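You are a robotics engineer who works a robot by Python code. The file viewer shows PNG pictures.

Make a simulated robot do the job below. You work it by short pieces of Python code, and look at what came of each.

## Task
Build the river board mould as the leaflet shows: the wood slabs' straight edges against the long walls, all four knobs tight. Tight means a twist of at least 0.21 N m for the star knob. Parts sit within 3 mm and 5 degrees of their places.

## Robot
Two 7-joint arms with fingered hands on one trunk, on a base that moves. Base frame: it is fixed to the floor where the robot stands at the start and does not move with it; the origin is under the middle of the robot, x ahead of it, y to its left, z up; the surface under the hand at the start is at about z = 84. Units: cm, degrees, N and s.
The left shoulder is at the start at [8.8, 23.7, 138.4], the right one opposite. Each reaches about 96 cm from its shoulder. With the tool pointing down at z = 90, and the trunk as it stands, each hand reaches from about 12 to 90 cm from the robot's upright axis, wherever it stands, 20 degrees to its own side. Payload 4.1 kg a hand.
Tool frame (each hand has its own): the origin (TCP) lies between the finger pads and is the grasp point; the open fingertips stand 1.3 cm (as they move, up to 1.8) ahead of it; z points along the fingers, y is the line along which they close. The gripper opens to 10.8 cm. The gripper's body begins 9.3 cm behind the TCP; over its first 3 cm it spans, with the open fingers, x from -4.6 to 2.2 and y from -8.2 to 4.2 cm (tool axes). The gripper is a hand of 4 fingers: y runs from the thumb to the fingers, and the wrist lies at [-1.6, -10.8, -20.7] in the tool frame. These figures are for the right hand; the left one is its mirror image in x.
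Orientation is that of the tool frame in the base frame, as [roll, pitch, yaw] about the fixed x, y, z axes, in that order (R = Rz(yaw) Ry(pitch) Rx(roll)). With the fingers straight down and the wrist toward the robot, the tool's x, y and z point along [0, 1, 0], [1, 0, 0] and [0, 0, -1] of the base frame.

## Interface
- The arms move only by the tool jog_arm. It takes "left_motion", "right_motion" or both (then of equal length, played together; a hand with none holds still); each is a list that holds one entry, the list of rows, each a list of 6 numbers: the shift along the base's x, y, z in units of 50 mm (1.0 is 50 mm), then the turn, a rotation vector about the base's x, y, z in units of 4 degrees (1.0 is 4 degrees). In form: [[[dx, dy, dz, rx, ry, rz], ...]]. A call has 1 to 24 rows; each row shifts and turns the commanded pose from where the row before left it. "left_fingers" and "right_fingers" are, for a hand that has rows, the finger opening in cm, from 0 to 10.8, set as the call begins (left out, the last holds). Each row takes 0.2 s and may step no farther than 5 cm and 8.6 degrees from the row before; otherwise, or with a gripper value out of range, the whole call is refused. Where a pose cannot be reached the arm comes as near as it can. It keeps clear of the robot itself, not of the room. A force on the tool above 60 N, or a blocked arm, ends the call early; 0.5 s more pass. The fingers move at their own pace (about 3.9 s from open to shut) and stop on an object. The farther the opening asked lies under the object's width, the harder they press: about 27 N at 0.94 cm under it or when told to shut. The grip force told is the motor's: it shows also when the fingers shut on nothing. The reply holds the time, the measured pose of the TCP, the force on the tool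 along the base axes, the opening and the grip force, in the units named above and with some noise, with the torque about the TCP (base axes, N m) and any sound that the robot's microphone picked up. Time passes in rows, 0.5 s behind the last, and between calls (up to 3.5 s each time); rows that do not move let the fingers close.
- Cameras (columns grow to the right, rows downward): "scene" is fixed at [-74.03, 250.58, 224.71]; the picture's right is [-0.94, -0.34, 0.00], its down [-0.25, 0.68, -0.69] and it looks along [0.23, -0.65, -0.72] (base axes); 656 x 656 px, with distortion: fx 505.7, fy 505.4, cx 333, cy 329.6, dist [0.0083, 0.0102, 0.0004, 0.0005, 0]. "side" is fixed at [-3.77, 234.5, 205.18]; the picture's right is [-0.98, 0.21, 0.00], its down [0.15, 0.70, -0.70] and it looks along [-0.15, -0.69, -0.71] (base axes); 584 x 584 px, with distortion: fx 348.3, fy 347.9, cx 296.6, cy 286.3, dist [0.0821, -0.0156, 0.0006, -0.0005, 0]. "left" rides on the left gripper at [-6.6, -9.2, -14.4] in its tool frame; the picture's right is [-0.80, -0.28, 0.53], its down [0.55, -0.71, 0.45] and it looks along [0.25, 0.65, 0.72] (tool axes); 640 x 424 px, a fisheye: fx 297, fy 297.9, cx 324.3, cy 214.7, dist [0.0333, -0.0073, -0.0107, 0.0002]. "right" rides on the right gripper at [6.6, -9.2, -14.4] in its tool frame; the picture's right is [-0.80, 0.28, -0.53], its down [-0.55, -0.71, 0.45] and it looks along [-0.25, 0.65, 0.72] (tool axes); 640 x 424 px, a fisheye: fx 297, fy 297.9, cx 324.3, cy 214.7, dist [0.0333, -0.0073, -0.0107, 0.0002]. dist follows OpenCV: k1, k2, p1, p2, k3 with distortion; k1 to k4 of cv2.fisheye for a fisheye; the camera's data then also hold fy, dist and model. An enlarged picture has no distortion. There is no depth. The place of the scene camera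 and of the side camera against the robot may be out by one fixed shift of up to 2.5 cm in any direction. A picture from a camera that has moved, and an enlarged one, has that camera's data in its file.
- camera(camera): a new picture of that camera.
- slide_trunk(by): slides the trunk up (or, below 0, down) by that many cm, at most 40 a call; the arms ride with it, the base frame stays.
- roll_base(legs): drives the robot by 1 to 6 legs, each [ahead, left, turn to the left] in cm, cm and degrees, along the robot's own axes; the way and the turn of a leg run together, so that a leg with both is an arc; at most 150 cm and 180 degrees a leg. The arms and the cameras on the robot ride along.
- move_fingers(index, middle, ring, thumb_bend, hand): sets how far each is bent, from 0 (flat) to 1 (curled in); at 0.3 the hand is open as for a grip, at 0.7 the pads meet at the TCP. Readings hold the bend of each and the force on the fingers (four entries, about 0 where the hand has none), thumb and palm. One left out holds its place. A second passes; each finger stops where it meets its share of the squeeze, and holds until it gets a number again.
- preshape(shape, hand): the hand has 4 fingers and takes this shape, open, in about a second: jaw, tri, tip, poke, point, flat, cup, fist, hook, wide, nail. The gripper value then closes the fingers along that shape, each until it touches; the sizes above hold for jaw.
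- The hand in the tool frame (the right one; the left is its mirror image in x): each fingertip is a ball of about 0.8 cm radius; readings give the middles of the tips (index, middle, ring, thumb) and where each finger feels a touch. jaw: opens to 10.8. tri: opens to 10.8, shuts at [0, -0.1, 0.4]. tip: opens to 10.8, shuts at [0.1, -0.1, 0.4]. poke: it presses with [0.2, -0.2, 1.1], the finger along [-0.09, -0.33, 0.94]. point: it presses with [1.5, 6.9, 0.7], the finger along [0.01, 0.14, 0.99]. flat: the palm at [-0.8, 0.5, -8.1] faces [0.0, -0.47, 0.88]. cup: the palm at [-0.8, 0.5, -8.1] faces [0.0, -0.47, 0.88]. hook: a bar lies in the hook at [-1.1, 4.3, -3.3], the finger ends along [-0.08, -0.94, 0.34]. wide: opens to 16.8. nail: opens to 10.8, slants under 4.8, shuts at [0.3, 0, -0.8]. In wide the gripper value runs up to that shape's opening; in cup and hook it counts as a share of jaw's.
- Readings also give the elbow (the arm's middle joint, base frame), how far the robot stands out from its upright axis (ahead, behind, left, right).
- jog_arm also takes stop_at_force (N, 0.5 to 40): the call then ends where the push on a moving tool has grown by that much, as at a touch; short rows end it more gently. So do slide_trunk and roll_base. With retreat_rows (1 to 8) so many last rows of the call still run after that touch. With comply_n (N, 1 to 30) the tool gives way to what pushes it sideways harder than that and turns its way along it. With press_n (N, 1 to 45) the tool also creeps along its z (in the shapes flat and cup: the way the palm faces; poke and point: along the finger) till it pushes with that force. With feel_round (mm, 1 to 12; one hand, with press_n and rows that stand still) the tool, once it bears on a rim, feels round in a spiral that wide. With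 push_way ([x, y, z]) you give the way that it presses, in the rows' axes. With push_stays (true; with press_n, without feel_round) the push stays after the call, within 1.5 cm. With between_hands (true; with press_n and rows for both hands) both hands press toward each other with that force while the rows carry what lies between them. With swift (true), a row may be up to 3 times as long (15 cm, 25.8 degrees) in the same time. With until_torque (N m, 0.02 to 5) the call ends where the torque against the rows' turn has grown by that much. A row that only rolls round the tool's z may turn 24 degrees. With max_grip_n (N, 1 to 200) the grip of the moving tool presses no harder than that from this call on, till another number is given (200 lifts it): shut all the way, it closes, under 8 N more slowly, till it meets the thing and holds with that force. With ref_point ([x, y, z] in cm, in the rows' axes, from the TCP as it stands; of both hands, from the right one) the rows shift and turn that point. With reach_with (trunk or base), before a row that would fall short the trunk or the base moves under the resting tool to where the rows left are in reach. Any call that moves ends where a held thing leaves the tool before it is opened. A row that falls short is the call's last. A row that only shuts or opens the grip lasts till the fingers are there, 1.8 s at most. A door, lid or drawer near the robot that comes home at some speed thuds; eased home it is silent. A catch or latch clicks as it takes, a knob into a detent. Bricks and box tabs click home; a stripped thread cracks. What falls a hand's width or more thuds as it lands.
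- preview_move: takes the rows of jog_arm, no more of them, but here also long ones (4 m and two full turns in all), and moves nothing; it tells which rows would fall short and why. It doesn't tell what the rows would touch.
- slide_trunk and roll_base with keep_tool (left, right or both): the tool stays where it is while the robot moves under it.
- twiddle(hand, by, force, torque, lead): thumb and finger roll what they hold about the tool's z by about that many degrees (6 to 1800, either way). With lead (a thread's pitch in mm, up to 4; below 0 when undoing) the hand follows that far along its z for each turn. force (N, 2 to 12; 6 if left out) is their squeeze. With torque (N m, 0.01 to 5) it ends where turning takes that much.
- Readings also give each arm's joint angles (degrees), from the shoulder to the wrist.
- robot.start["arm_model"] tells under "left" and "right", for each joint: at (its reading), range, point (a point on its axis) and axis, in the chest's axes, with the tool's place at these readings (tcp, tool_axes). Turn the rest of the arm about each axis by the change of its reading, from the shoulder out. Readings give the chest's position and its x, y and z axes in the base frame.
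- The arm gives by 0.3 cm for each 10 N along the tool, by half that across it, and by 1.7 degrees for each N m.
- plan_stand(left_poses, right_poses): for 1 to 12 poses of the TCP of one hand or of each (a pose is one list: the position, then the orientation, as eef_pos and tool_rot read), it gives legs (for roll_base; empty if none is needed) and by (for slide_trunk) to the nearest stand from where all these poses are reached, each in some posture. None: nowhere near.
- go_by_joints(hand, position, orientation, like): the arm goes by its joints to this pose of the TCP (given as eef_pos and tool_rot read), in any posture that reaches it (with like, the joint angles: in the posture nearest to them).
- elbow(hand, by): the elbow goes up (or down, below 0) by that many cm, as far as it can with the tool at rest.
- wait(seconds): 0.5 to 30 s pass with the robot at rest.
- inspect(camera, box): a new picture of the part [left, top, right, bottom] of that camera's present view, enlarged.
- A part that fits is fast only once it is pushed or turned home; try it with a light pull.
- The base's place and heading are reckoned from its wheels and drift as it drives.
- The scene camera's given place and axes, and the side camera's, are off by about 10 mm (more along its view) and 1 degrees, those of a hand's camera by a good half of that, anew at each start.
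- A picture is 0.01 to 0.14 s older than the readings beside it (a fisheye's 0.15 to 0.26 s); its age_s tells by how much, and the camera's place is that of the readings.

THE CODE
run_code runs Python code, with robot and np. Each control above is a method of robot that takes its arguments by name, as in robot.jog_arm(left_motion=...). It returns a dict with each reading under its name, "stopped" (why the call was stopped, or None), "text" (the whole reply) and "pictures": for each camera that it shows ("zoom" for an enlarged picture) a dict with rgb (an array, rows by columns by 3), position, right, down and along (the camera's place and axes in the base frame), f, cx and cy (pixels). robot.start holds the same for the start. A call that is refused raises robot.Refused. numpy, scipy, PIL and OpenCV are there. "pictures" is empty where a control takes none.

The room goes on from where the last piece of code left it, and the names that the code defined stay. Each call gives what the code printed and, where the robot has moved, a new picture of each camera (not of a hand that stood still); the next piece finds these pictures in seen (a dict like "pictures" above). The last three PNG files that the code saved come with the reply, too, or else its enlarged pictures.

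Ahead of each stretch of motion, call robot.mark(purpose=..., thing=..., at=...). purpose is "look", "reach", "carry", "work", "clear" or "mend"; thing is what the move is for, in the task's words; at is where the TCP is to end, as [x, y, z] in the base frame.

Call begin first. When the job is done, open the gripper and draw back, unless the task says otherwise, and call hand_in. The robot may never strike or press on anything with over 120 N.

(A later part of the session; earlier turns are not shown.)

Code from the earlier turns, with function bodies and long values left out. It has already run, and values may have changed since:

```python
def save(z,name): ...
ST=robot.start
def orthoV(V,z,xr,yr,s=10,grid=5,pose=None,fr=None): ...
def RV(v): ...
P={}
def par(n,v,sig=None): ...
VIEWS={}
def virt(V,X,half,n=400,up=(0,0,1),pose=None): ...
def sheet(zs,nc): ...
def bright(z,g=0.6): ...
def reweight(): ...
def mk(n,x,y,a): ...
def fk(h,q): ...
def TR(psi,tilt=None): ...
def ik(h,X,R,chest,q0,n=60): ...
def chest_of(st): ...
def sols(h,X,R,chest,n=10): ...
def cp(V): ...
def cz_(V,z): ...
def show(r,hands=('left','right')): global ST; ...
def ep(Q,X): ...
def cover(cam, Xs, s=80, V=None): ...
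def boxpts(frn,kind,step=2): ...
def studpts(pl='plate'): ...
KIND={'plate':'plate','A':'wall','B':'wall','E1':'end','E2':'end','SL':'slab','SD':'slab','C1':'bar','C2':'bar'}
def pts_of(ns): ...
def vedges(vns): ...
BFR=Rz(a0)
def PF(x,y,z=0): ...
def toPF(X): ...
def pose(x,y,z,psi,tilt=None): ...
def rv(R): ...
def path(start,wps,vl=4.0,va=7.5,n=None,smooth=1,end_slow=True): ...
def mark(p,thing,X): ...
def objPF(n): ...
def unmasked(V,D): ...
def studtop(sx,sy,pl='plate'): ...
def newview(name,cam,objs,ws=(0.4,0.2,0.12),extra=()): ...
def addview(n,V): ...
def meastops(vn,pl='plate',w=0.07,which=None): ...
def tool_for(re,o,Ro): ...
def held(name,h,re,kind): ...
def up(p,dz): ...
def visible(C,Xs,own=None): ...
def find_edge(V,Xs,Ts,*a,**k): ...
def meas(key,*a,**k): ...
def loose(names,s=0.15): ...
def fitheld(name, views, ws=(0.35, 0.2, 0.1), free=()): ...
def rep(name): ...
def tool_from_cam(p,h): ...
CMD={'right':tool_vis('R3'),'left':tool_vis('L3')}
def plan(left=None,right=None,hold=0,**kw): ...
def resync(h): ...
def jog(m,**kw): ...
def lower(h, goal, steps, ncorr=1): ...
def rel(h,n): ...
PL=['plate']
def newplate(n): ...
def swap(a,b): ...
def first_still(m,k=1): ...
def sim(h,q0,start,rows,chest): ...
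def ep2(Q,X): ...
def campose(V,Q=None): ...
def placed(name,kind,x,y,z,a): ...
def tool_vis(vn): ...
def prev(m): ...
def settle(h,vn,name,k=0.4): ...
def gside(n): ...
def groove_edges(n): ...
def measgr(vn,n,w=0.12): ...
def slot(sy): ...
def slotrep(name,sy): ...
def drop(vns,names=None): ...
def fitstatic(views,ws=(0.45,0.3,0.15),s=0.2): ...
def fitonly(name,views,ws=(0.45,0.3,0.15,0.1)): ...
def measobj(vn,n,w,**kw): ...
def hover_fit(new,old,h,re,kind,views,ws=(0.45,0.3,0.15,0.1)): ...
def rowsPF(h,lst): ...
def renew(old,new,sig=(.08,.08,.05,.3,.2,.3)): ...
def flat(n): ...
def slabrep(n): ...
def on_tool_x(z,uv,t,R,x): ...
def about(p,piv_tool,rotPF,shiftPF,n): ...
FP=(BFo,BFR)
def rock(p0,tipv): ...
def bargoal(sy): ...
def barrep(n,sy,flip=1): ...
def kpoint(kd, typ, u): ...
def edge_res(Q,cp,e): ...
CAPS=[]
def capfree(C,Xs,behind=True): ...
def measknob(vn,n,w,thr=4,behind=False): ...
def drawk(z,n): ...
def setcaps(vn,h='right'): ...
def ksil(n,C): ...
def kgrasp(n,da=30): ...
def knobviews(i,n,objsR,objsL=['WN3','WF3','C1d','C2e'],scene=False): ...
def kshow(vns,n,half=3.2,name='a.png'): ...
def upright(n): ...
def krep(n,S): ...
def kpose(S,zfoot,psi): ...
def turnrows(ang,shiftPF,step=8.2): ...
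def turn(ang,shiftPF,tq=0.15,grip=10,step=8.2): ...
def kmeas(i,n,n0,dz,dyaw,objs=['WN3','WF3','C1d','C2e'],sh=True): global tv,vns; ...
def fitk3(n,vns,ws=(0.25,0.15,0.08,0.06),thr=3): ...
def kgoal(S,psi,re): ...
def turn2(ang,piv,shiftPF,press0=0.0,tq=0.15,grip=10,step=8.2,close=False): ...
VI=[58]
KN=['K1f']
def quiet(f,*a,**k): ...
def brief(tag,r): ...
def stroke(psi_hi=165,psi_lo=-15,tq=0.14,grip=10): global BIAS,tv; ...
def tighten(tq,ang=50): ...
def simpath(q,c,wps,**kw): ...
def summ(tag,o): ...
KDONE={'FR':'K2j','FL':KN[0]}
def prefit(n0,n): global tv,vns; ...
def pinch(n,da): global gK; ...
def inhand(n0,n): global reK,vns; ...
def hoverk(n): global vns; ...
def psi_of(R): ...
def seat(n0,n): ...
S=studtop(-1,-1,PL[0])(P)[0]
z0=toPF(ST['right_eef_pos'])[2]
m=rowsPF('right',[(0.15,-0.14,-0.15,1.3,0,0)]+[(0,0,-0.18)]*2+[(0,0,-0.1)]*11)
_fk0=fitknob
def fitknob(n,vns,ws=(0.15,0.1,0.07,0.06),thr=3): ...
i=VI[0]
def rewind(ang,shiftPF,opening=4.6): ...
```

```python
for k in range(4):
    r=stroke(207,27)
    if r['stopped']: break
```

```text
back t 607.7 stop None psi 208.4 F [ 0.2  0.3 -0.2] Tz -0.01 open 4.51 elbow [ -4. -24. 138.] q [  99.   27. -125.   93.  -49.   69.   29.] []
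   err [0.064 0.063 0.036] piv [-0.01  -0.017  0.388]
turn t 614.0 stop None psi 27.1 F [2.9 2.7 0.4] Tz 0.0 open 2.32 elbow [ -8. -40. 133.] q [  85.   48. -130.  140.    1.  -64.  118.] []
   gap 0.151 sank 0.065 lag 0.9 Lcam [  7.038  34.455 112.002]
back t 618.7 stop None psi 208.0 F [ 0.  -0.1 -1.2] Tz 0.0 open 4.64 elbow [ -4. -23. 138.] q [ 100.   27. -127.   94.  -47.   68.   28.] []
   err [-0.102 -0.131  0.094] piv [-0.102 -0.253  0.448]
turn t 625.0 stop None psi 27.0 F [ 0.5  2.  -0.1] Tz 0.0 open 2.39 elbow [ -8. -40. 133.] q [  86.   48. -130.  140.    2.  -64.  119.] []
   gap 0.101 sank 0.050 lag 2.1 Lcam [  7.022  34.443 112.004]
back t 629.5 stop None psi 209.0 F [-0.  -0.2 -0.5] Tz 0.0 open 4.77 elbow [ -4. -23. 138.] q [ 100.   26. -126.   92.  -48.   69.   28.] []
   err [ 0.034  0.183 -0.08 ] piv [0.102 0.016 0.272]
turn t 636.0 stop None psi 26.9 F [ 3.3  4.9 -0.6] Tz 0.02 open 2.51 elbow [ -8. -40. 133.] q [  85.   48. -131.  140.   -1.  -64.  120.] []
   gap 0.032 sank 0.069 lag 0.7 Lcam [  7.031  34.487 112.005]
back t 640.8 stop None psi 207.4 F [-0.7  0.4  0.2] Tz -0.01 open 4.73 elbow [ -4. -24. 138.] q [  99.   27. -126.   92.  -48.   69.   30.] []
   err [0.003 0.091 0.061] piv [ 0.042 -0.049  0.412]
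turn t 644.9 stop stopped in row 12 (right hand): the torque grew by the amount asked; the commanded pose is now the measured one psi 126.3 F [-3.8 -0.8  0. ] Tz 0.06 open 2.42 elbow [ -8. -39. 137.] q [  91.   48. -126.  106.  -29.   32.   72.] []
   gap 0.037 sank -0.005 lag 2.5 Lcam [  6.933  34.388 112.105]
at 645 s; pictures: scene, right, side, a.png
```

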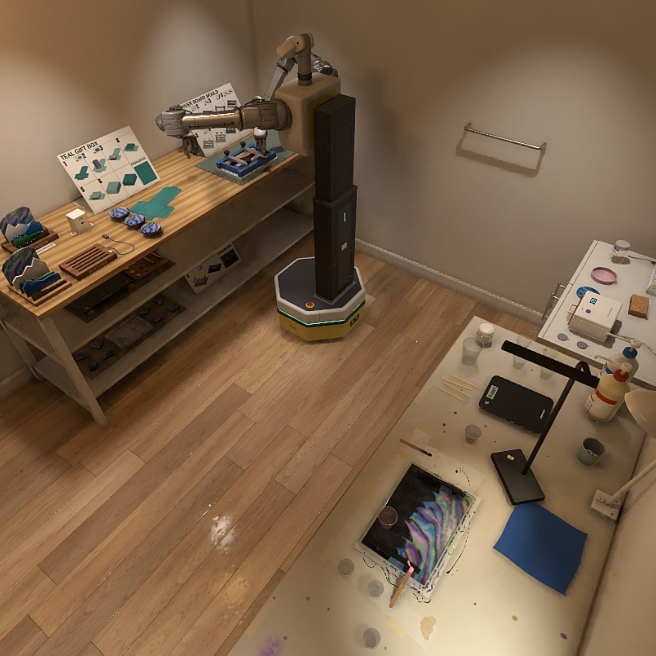

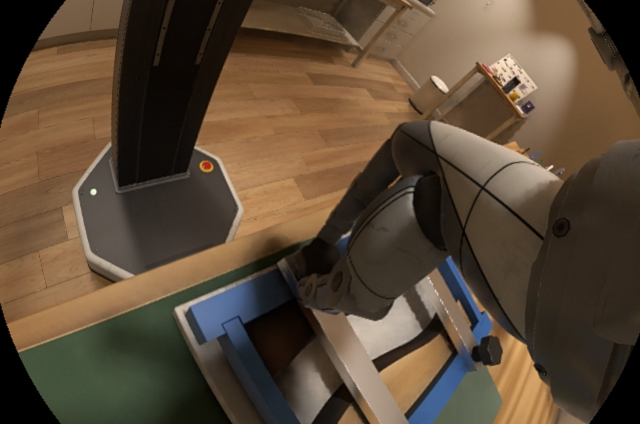

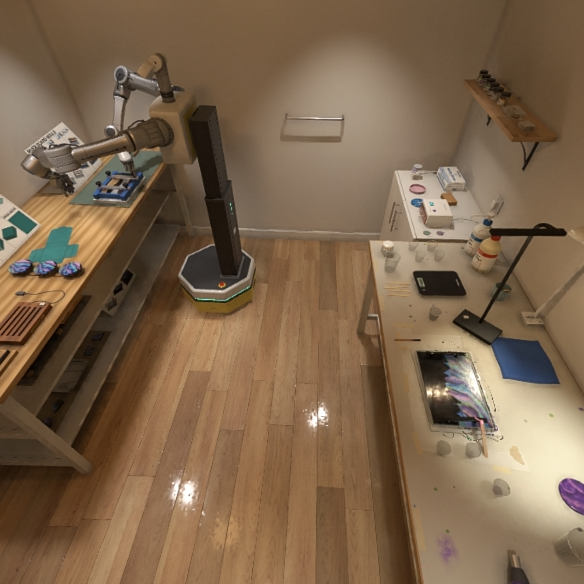

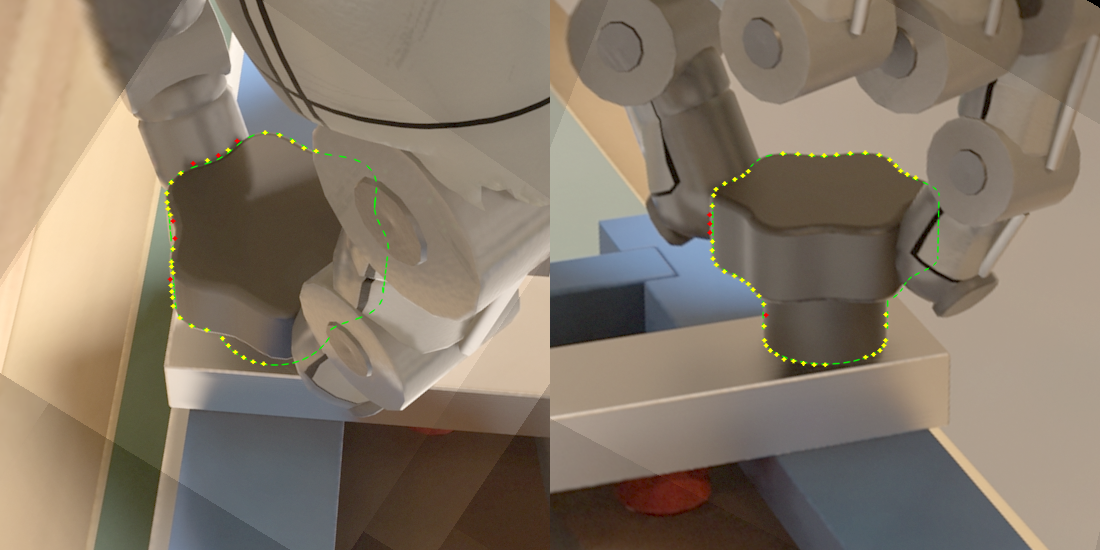

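```python
r=tighten(0.255)
```

```text
tight t 648.6 stop stopped in row 12 (right hand): the torque grew by the amount asked; the commanded pose is now the measured one psi 101.3 F [-2.1  0.9  0.1] Tz 0.33 open 2.19 elbow [ -9. -41. 137.] q [  92.   52. -130.  115.  -25.   11.   86.] []
   gap 0.036 hand turned -25.1 knob turned -18.0 Lcam [  6.992  34.444 112.055]
foot minus stud top [-0.004 -0.033 -1.138] axis [0.006 0.026 1.   ] tilt 1.5
at 649 s; pictures: scene, right, side, a.png
```

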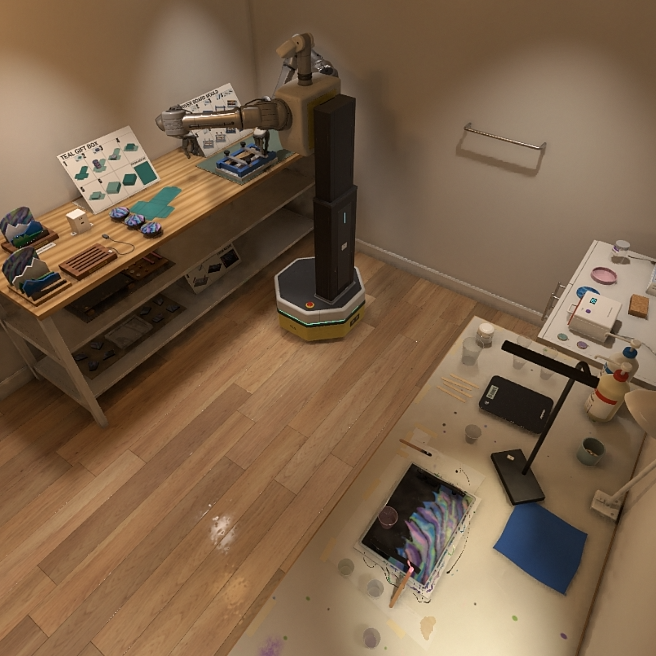

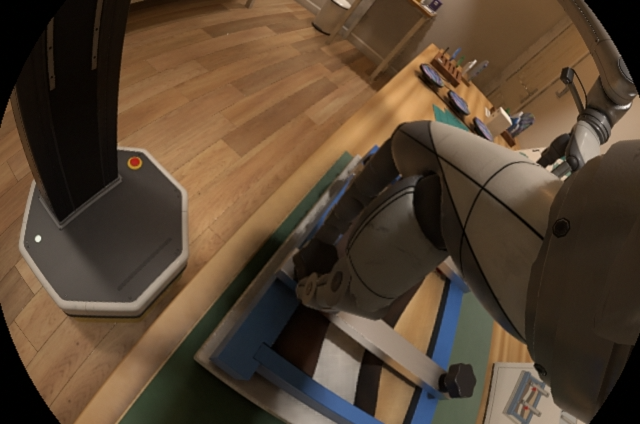

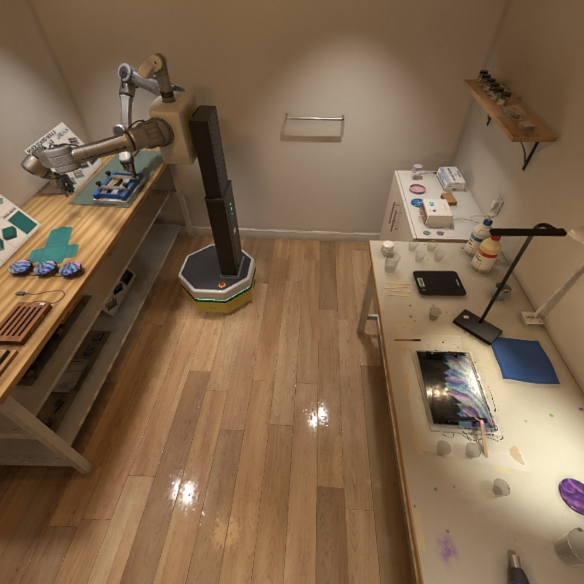

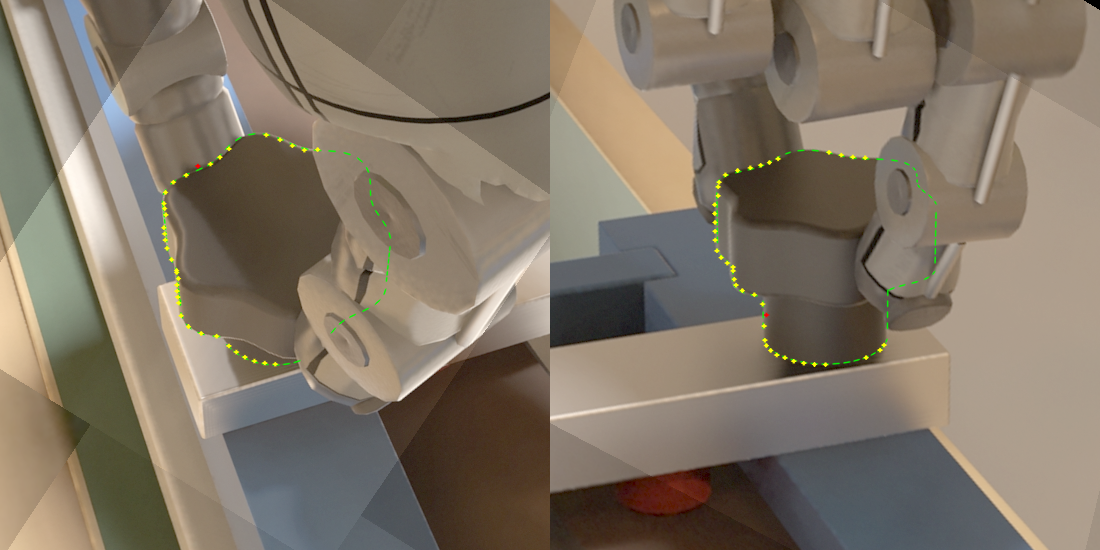

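```python
KDONE['NR']=KN[0]; resync('left'); c0=CMD['right']; e=pose(5,-17,106,72); mark('clear','star knob',e[0])
m=first_still(plan(right=[up(c0,4),e],left=[up(CMD['left'],3),up(CMD['left'],6)],vl=[1.7,3.0],smooth=1))
if prev(m): jog(m,right_fingers=8,left_fingers=8)
```

```text
left rows 11 q [ 76.  66. -78.  94. 124. -56. -57.] elbow end [-15.  52. 134.] min y 51.8 min z 131 err 0.0
right rows 11 q [ 106.   68. -135.  108.  -15.   19.   98.] elbow end [-16. -47. 146.] min y -46.8 min z 137 err 0.0
every row is in reach
t 653.3 stopped None
left PF [ 13.052  26.129 103.92 ] psi -88.23 z [ 0.002  0.002 -1.   ] F [-0.977  0.863  0.4  ] T [-0.029 -0.008 -0.03 ] open 8.13 grip 0.1
   ff [0.1, 0.0, 0.0, 0.1, 0.0, 0.0] tips [[-0.88, 4.68, 0.54], [0.85, 4.77, 0.4], [2.76, 4.8, 0.03], [0.55, -4.75, 0.27]] 
   q [75.5, 66.4, -78.4, 95.5, 123.2, -54.9, -56.4] elbow [-15.  53. 134.]
right PF [  5.223 -17.126 105.93 ] psi 71.57 z [ 0.006  0.002 -1.   ] F [-0.028  0.096  0.2  ] T [ 0.012 -0.007 -0.01 ] open 8.08 grip 0.1
   ff [0.0, 0.0, 0.0, 0.0, 0.0, 0.0] tips [[0.05, 4.71, 0.35], [-1.01, -0.32, -5.08], [-2.69, -0.82, -6.03], [-0.49, -4.88, 0.28]] 
   q [106.5, 68.6, -135.3, 109.5, -14.8, 17.9, 97.7] elbow [-17. -47. 147.]
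  * left joints allow a turn about the tool's z of [140.0, -30.0]
  * right joints allow a turn about the tool's z of [20.0, -330.0]
  * stops so far 1
   cmd [ 13.202  26.095 104.035]
   cmd [  5. -17. 106.]
at 653 s; pictures: scene, right, left, side
```

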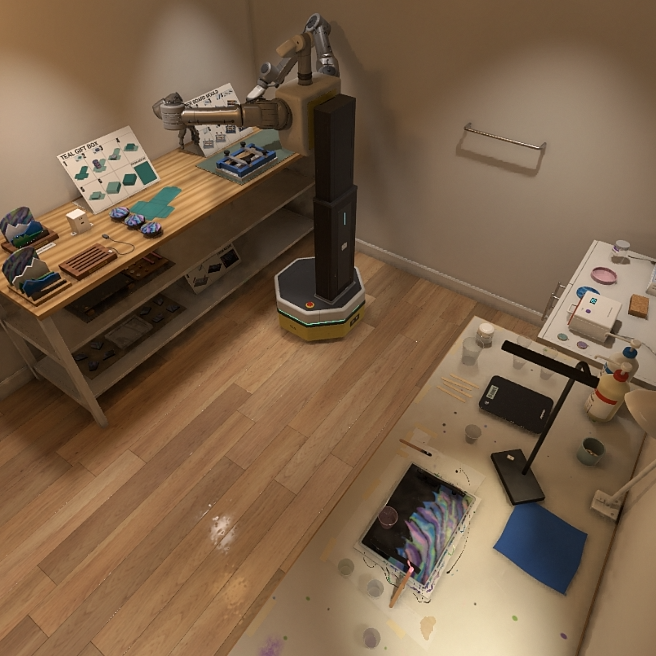

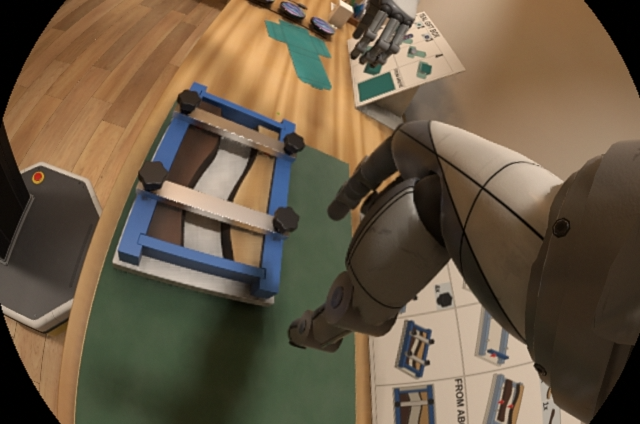

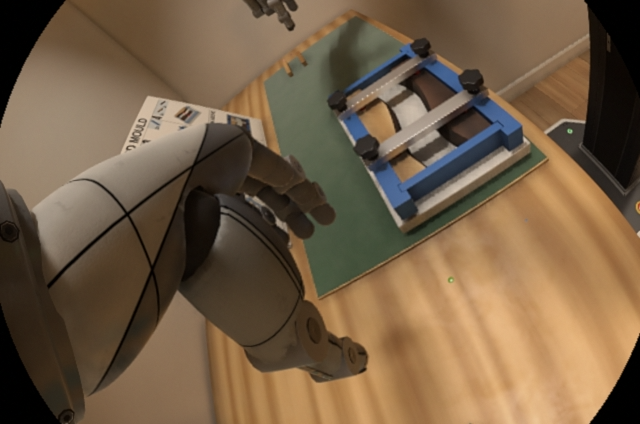

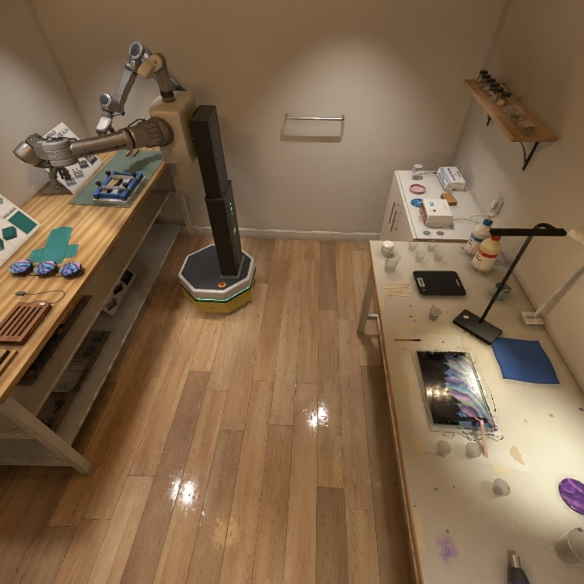

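```python
ALL=['WN3','WF3','C1d','C2e','ER','EL','SLe','SDd']
grid=[PF(x,y,z) for x in np.arange(-10,11,2.5) for y in np.arange(-15,16,2.5) for z in (87,94)]
for vn,cam in (('RF','right'),('LF','left')):
    V=cover(cam,grid,s=90); addview(vn,V)
fitstatic({'RF':('right',ALL[:4]),'LF':('left',ALL[:4])})
save(sheet([bright(virt(VIEWS[v],PF(0,0,89),18,900),0.7)['rgb'] for v in ('RF','LF')],2),'a.png')
CAPS[:]=[]
for (k,n),(sx,sy) in zip(KDONE.items(),[(1,-1),(1,1),(-1,1),(-1,-1)]):
    par('F'+k,list(P[n]),[1,1,1,6,6,20]); KIND['F'+k]=KIND[n]; quiet(fitknob,'F'+k,['RF','LF']); print(k,'yaw change %.1f'%(P['F'+k][5]-P[n][5]),end=' '); krep('F'+k,studtop(sx,sy,PL[0])(P)[0])
```

```text
v_RF [-0.269 -0.04  -0.016 -0.055  0.084 -0.046] +- [0.032 0.024 0.016 0.032 0.048 0.025]
v_LF [ 0.18   0.052  0.025  0.205  0.061 -0.079] +- [0.026 0.021 0.022 0.029 0.039 0.024]
FR yaw change 2.5 foot minus stud top [ 0.005 -0.029 -1.139] axis [0.003 0.007 1.   ] tilt 0.4
FL yaw change 2.0 foot minus stud top [ 0.053 -0.015 -1.126] axis [-0.001  0.002  1.   ] tilt 0.1
NL yaw change -0.2 foot minus stud top [ 0.046 -0.011 -1.138] axis [-0.003  0.002  1.   ] tilt 0.2
NR yaw change -1.6 foot minus stud top [-0.011 -0.02  -1.134] axis [0.005 0.013 1.   ] tilt 0.8
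at 653 s; pictures: a.png
```

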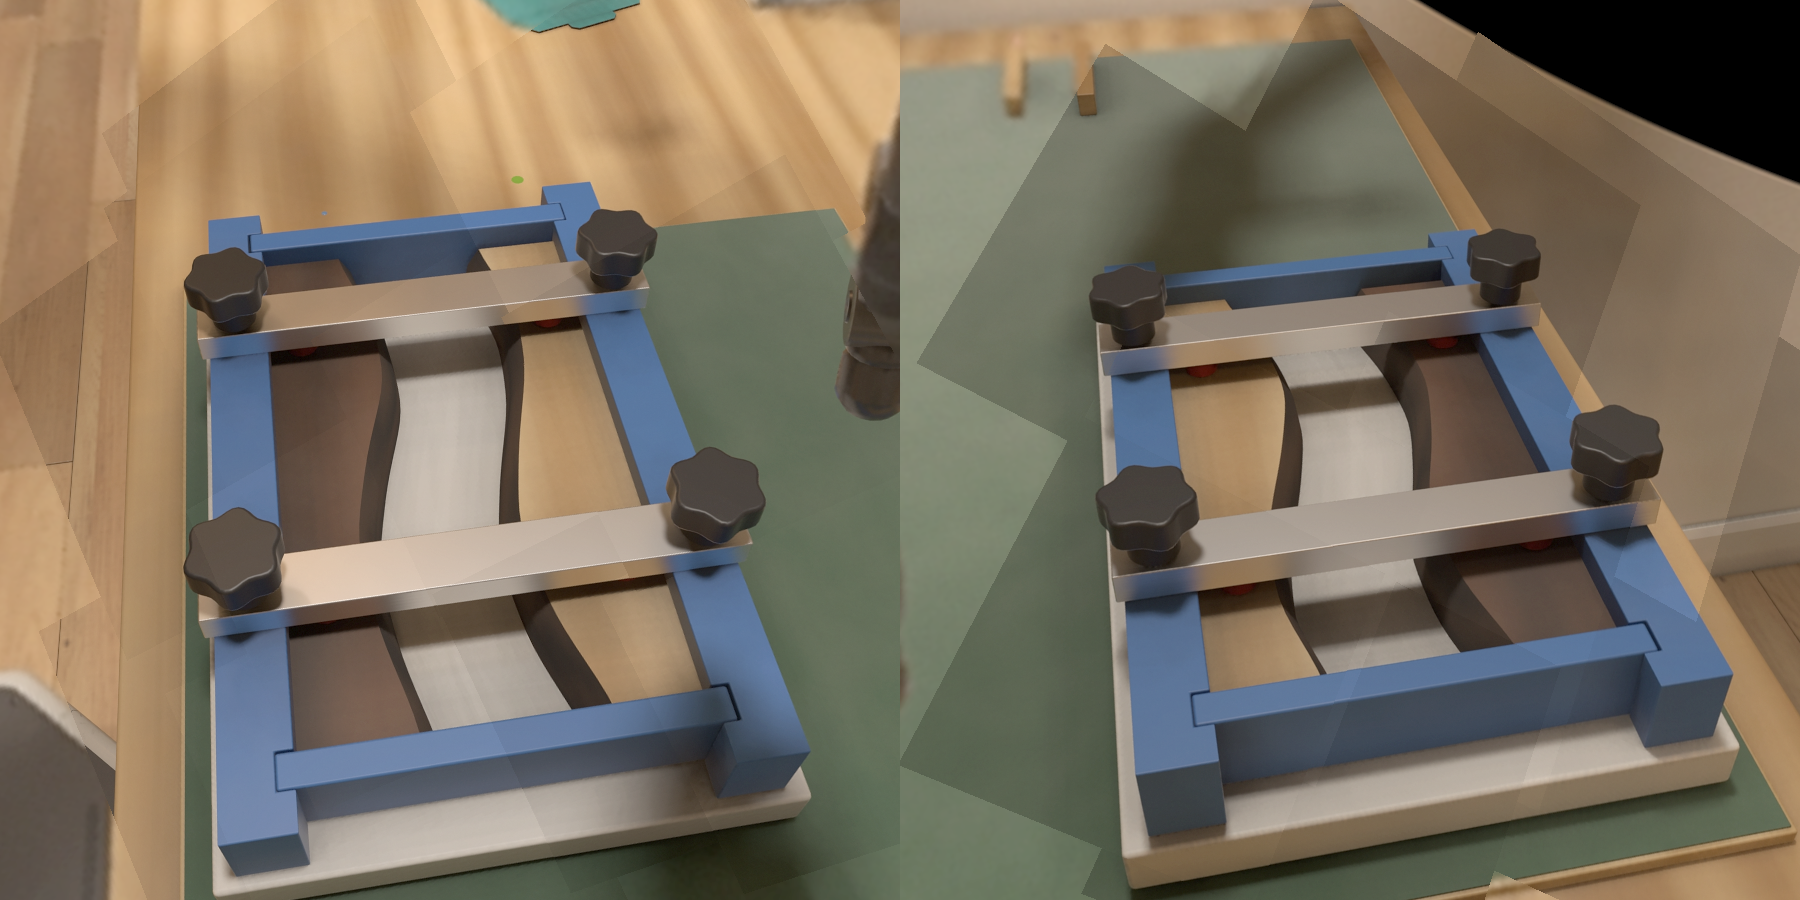

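```python
for n in ('SLe','SDd'):
    par(n+'F',list(P[n]),[0.3,0.3,0.05,0.3,0.3,2]); KIND[n+'F']=KIND[n]
    try:
        quiet(fitonly,n+'F',['RF','LF'],ws=(0.25,0.15,0.1)); rep(n); slabrep(n+'F')
    except Exception as ex: print(n,repr(ex))
ims=[orthoV(VIEWS[v],89.2,(-11,11),(-16,16),28,0,pose=campose(VIEWS[v]),fr=FP) for v in ('RF','LF')]
save(np.hstack(ims),'a.png')
z=robot.inspect(camera='right',box=[365,300,505,424])['pictures']['zoom']['rgb']; save(np.ascontiguousarray(np.rot90(z)),'b.png')
```

```text
SLe PF [ 6.759 -0.201 87.036] rpy [  0.     -0.007 -90.108]
SLeF PF [ 6.729 -0.211 87.038] rpy [ -0.007  -0.005 -90.188]
EL ['gap 0.27 above rim -3.11', 'gap 0.30 above rim -3.13']
ER ['gap 0.01 above rim -3.16', 'gap 0.02 above rim -3.16']
SDd PF [-6.865  0.184 87.04 ] rpy [ 0.07   0.052 89.833]
SDdF PF [-6.847  0.165 87.036] rpy [ 0.057  0.056 89.788]
EL ['gap 0.02 above rim -3.21', 'gap 0.00 above rim -3.19']
ER ['gap 0.38 above rim -3.15', 'gap 0.37 above rim -3.15']
at 653 s; pictures: a.png, b.png
```

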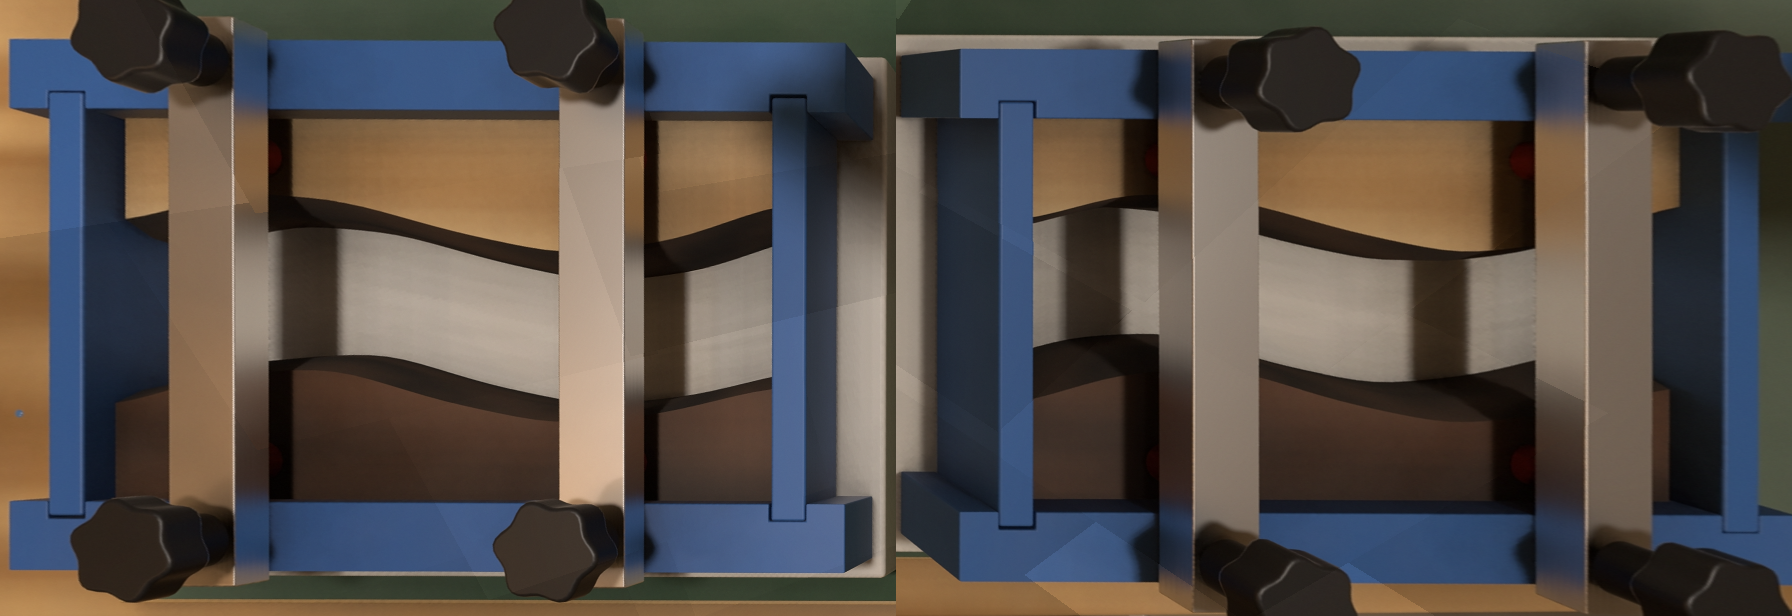

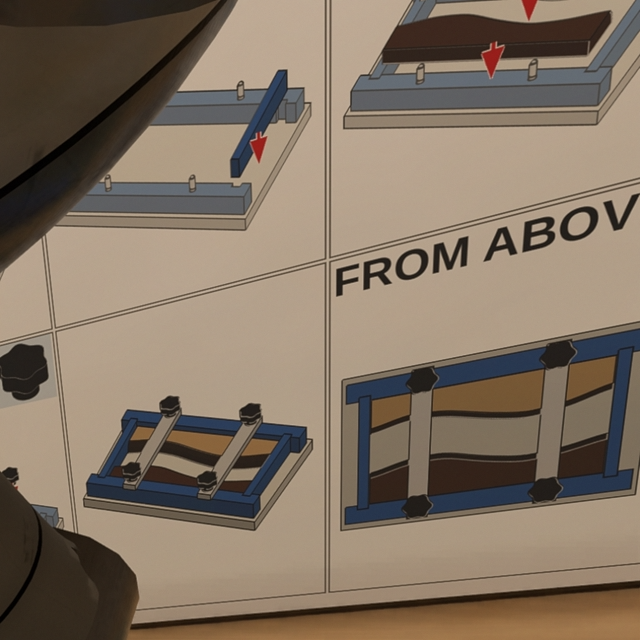

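Request:
hand_in()

```text
Handed in.
```

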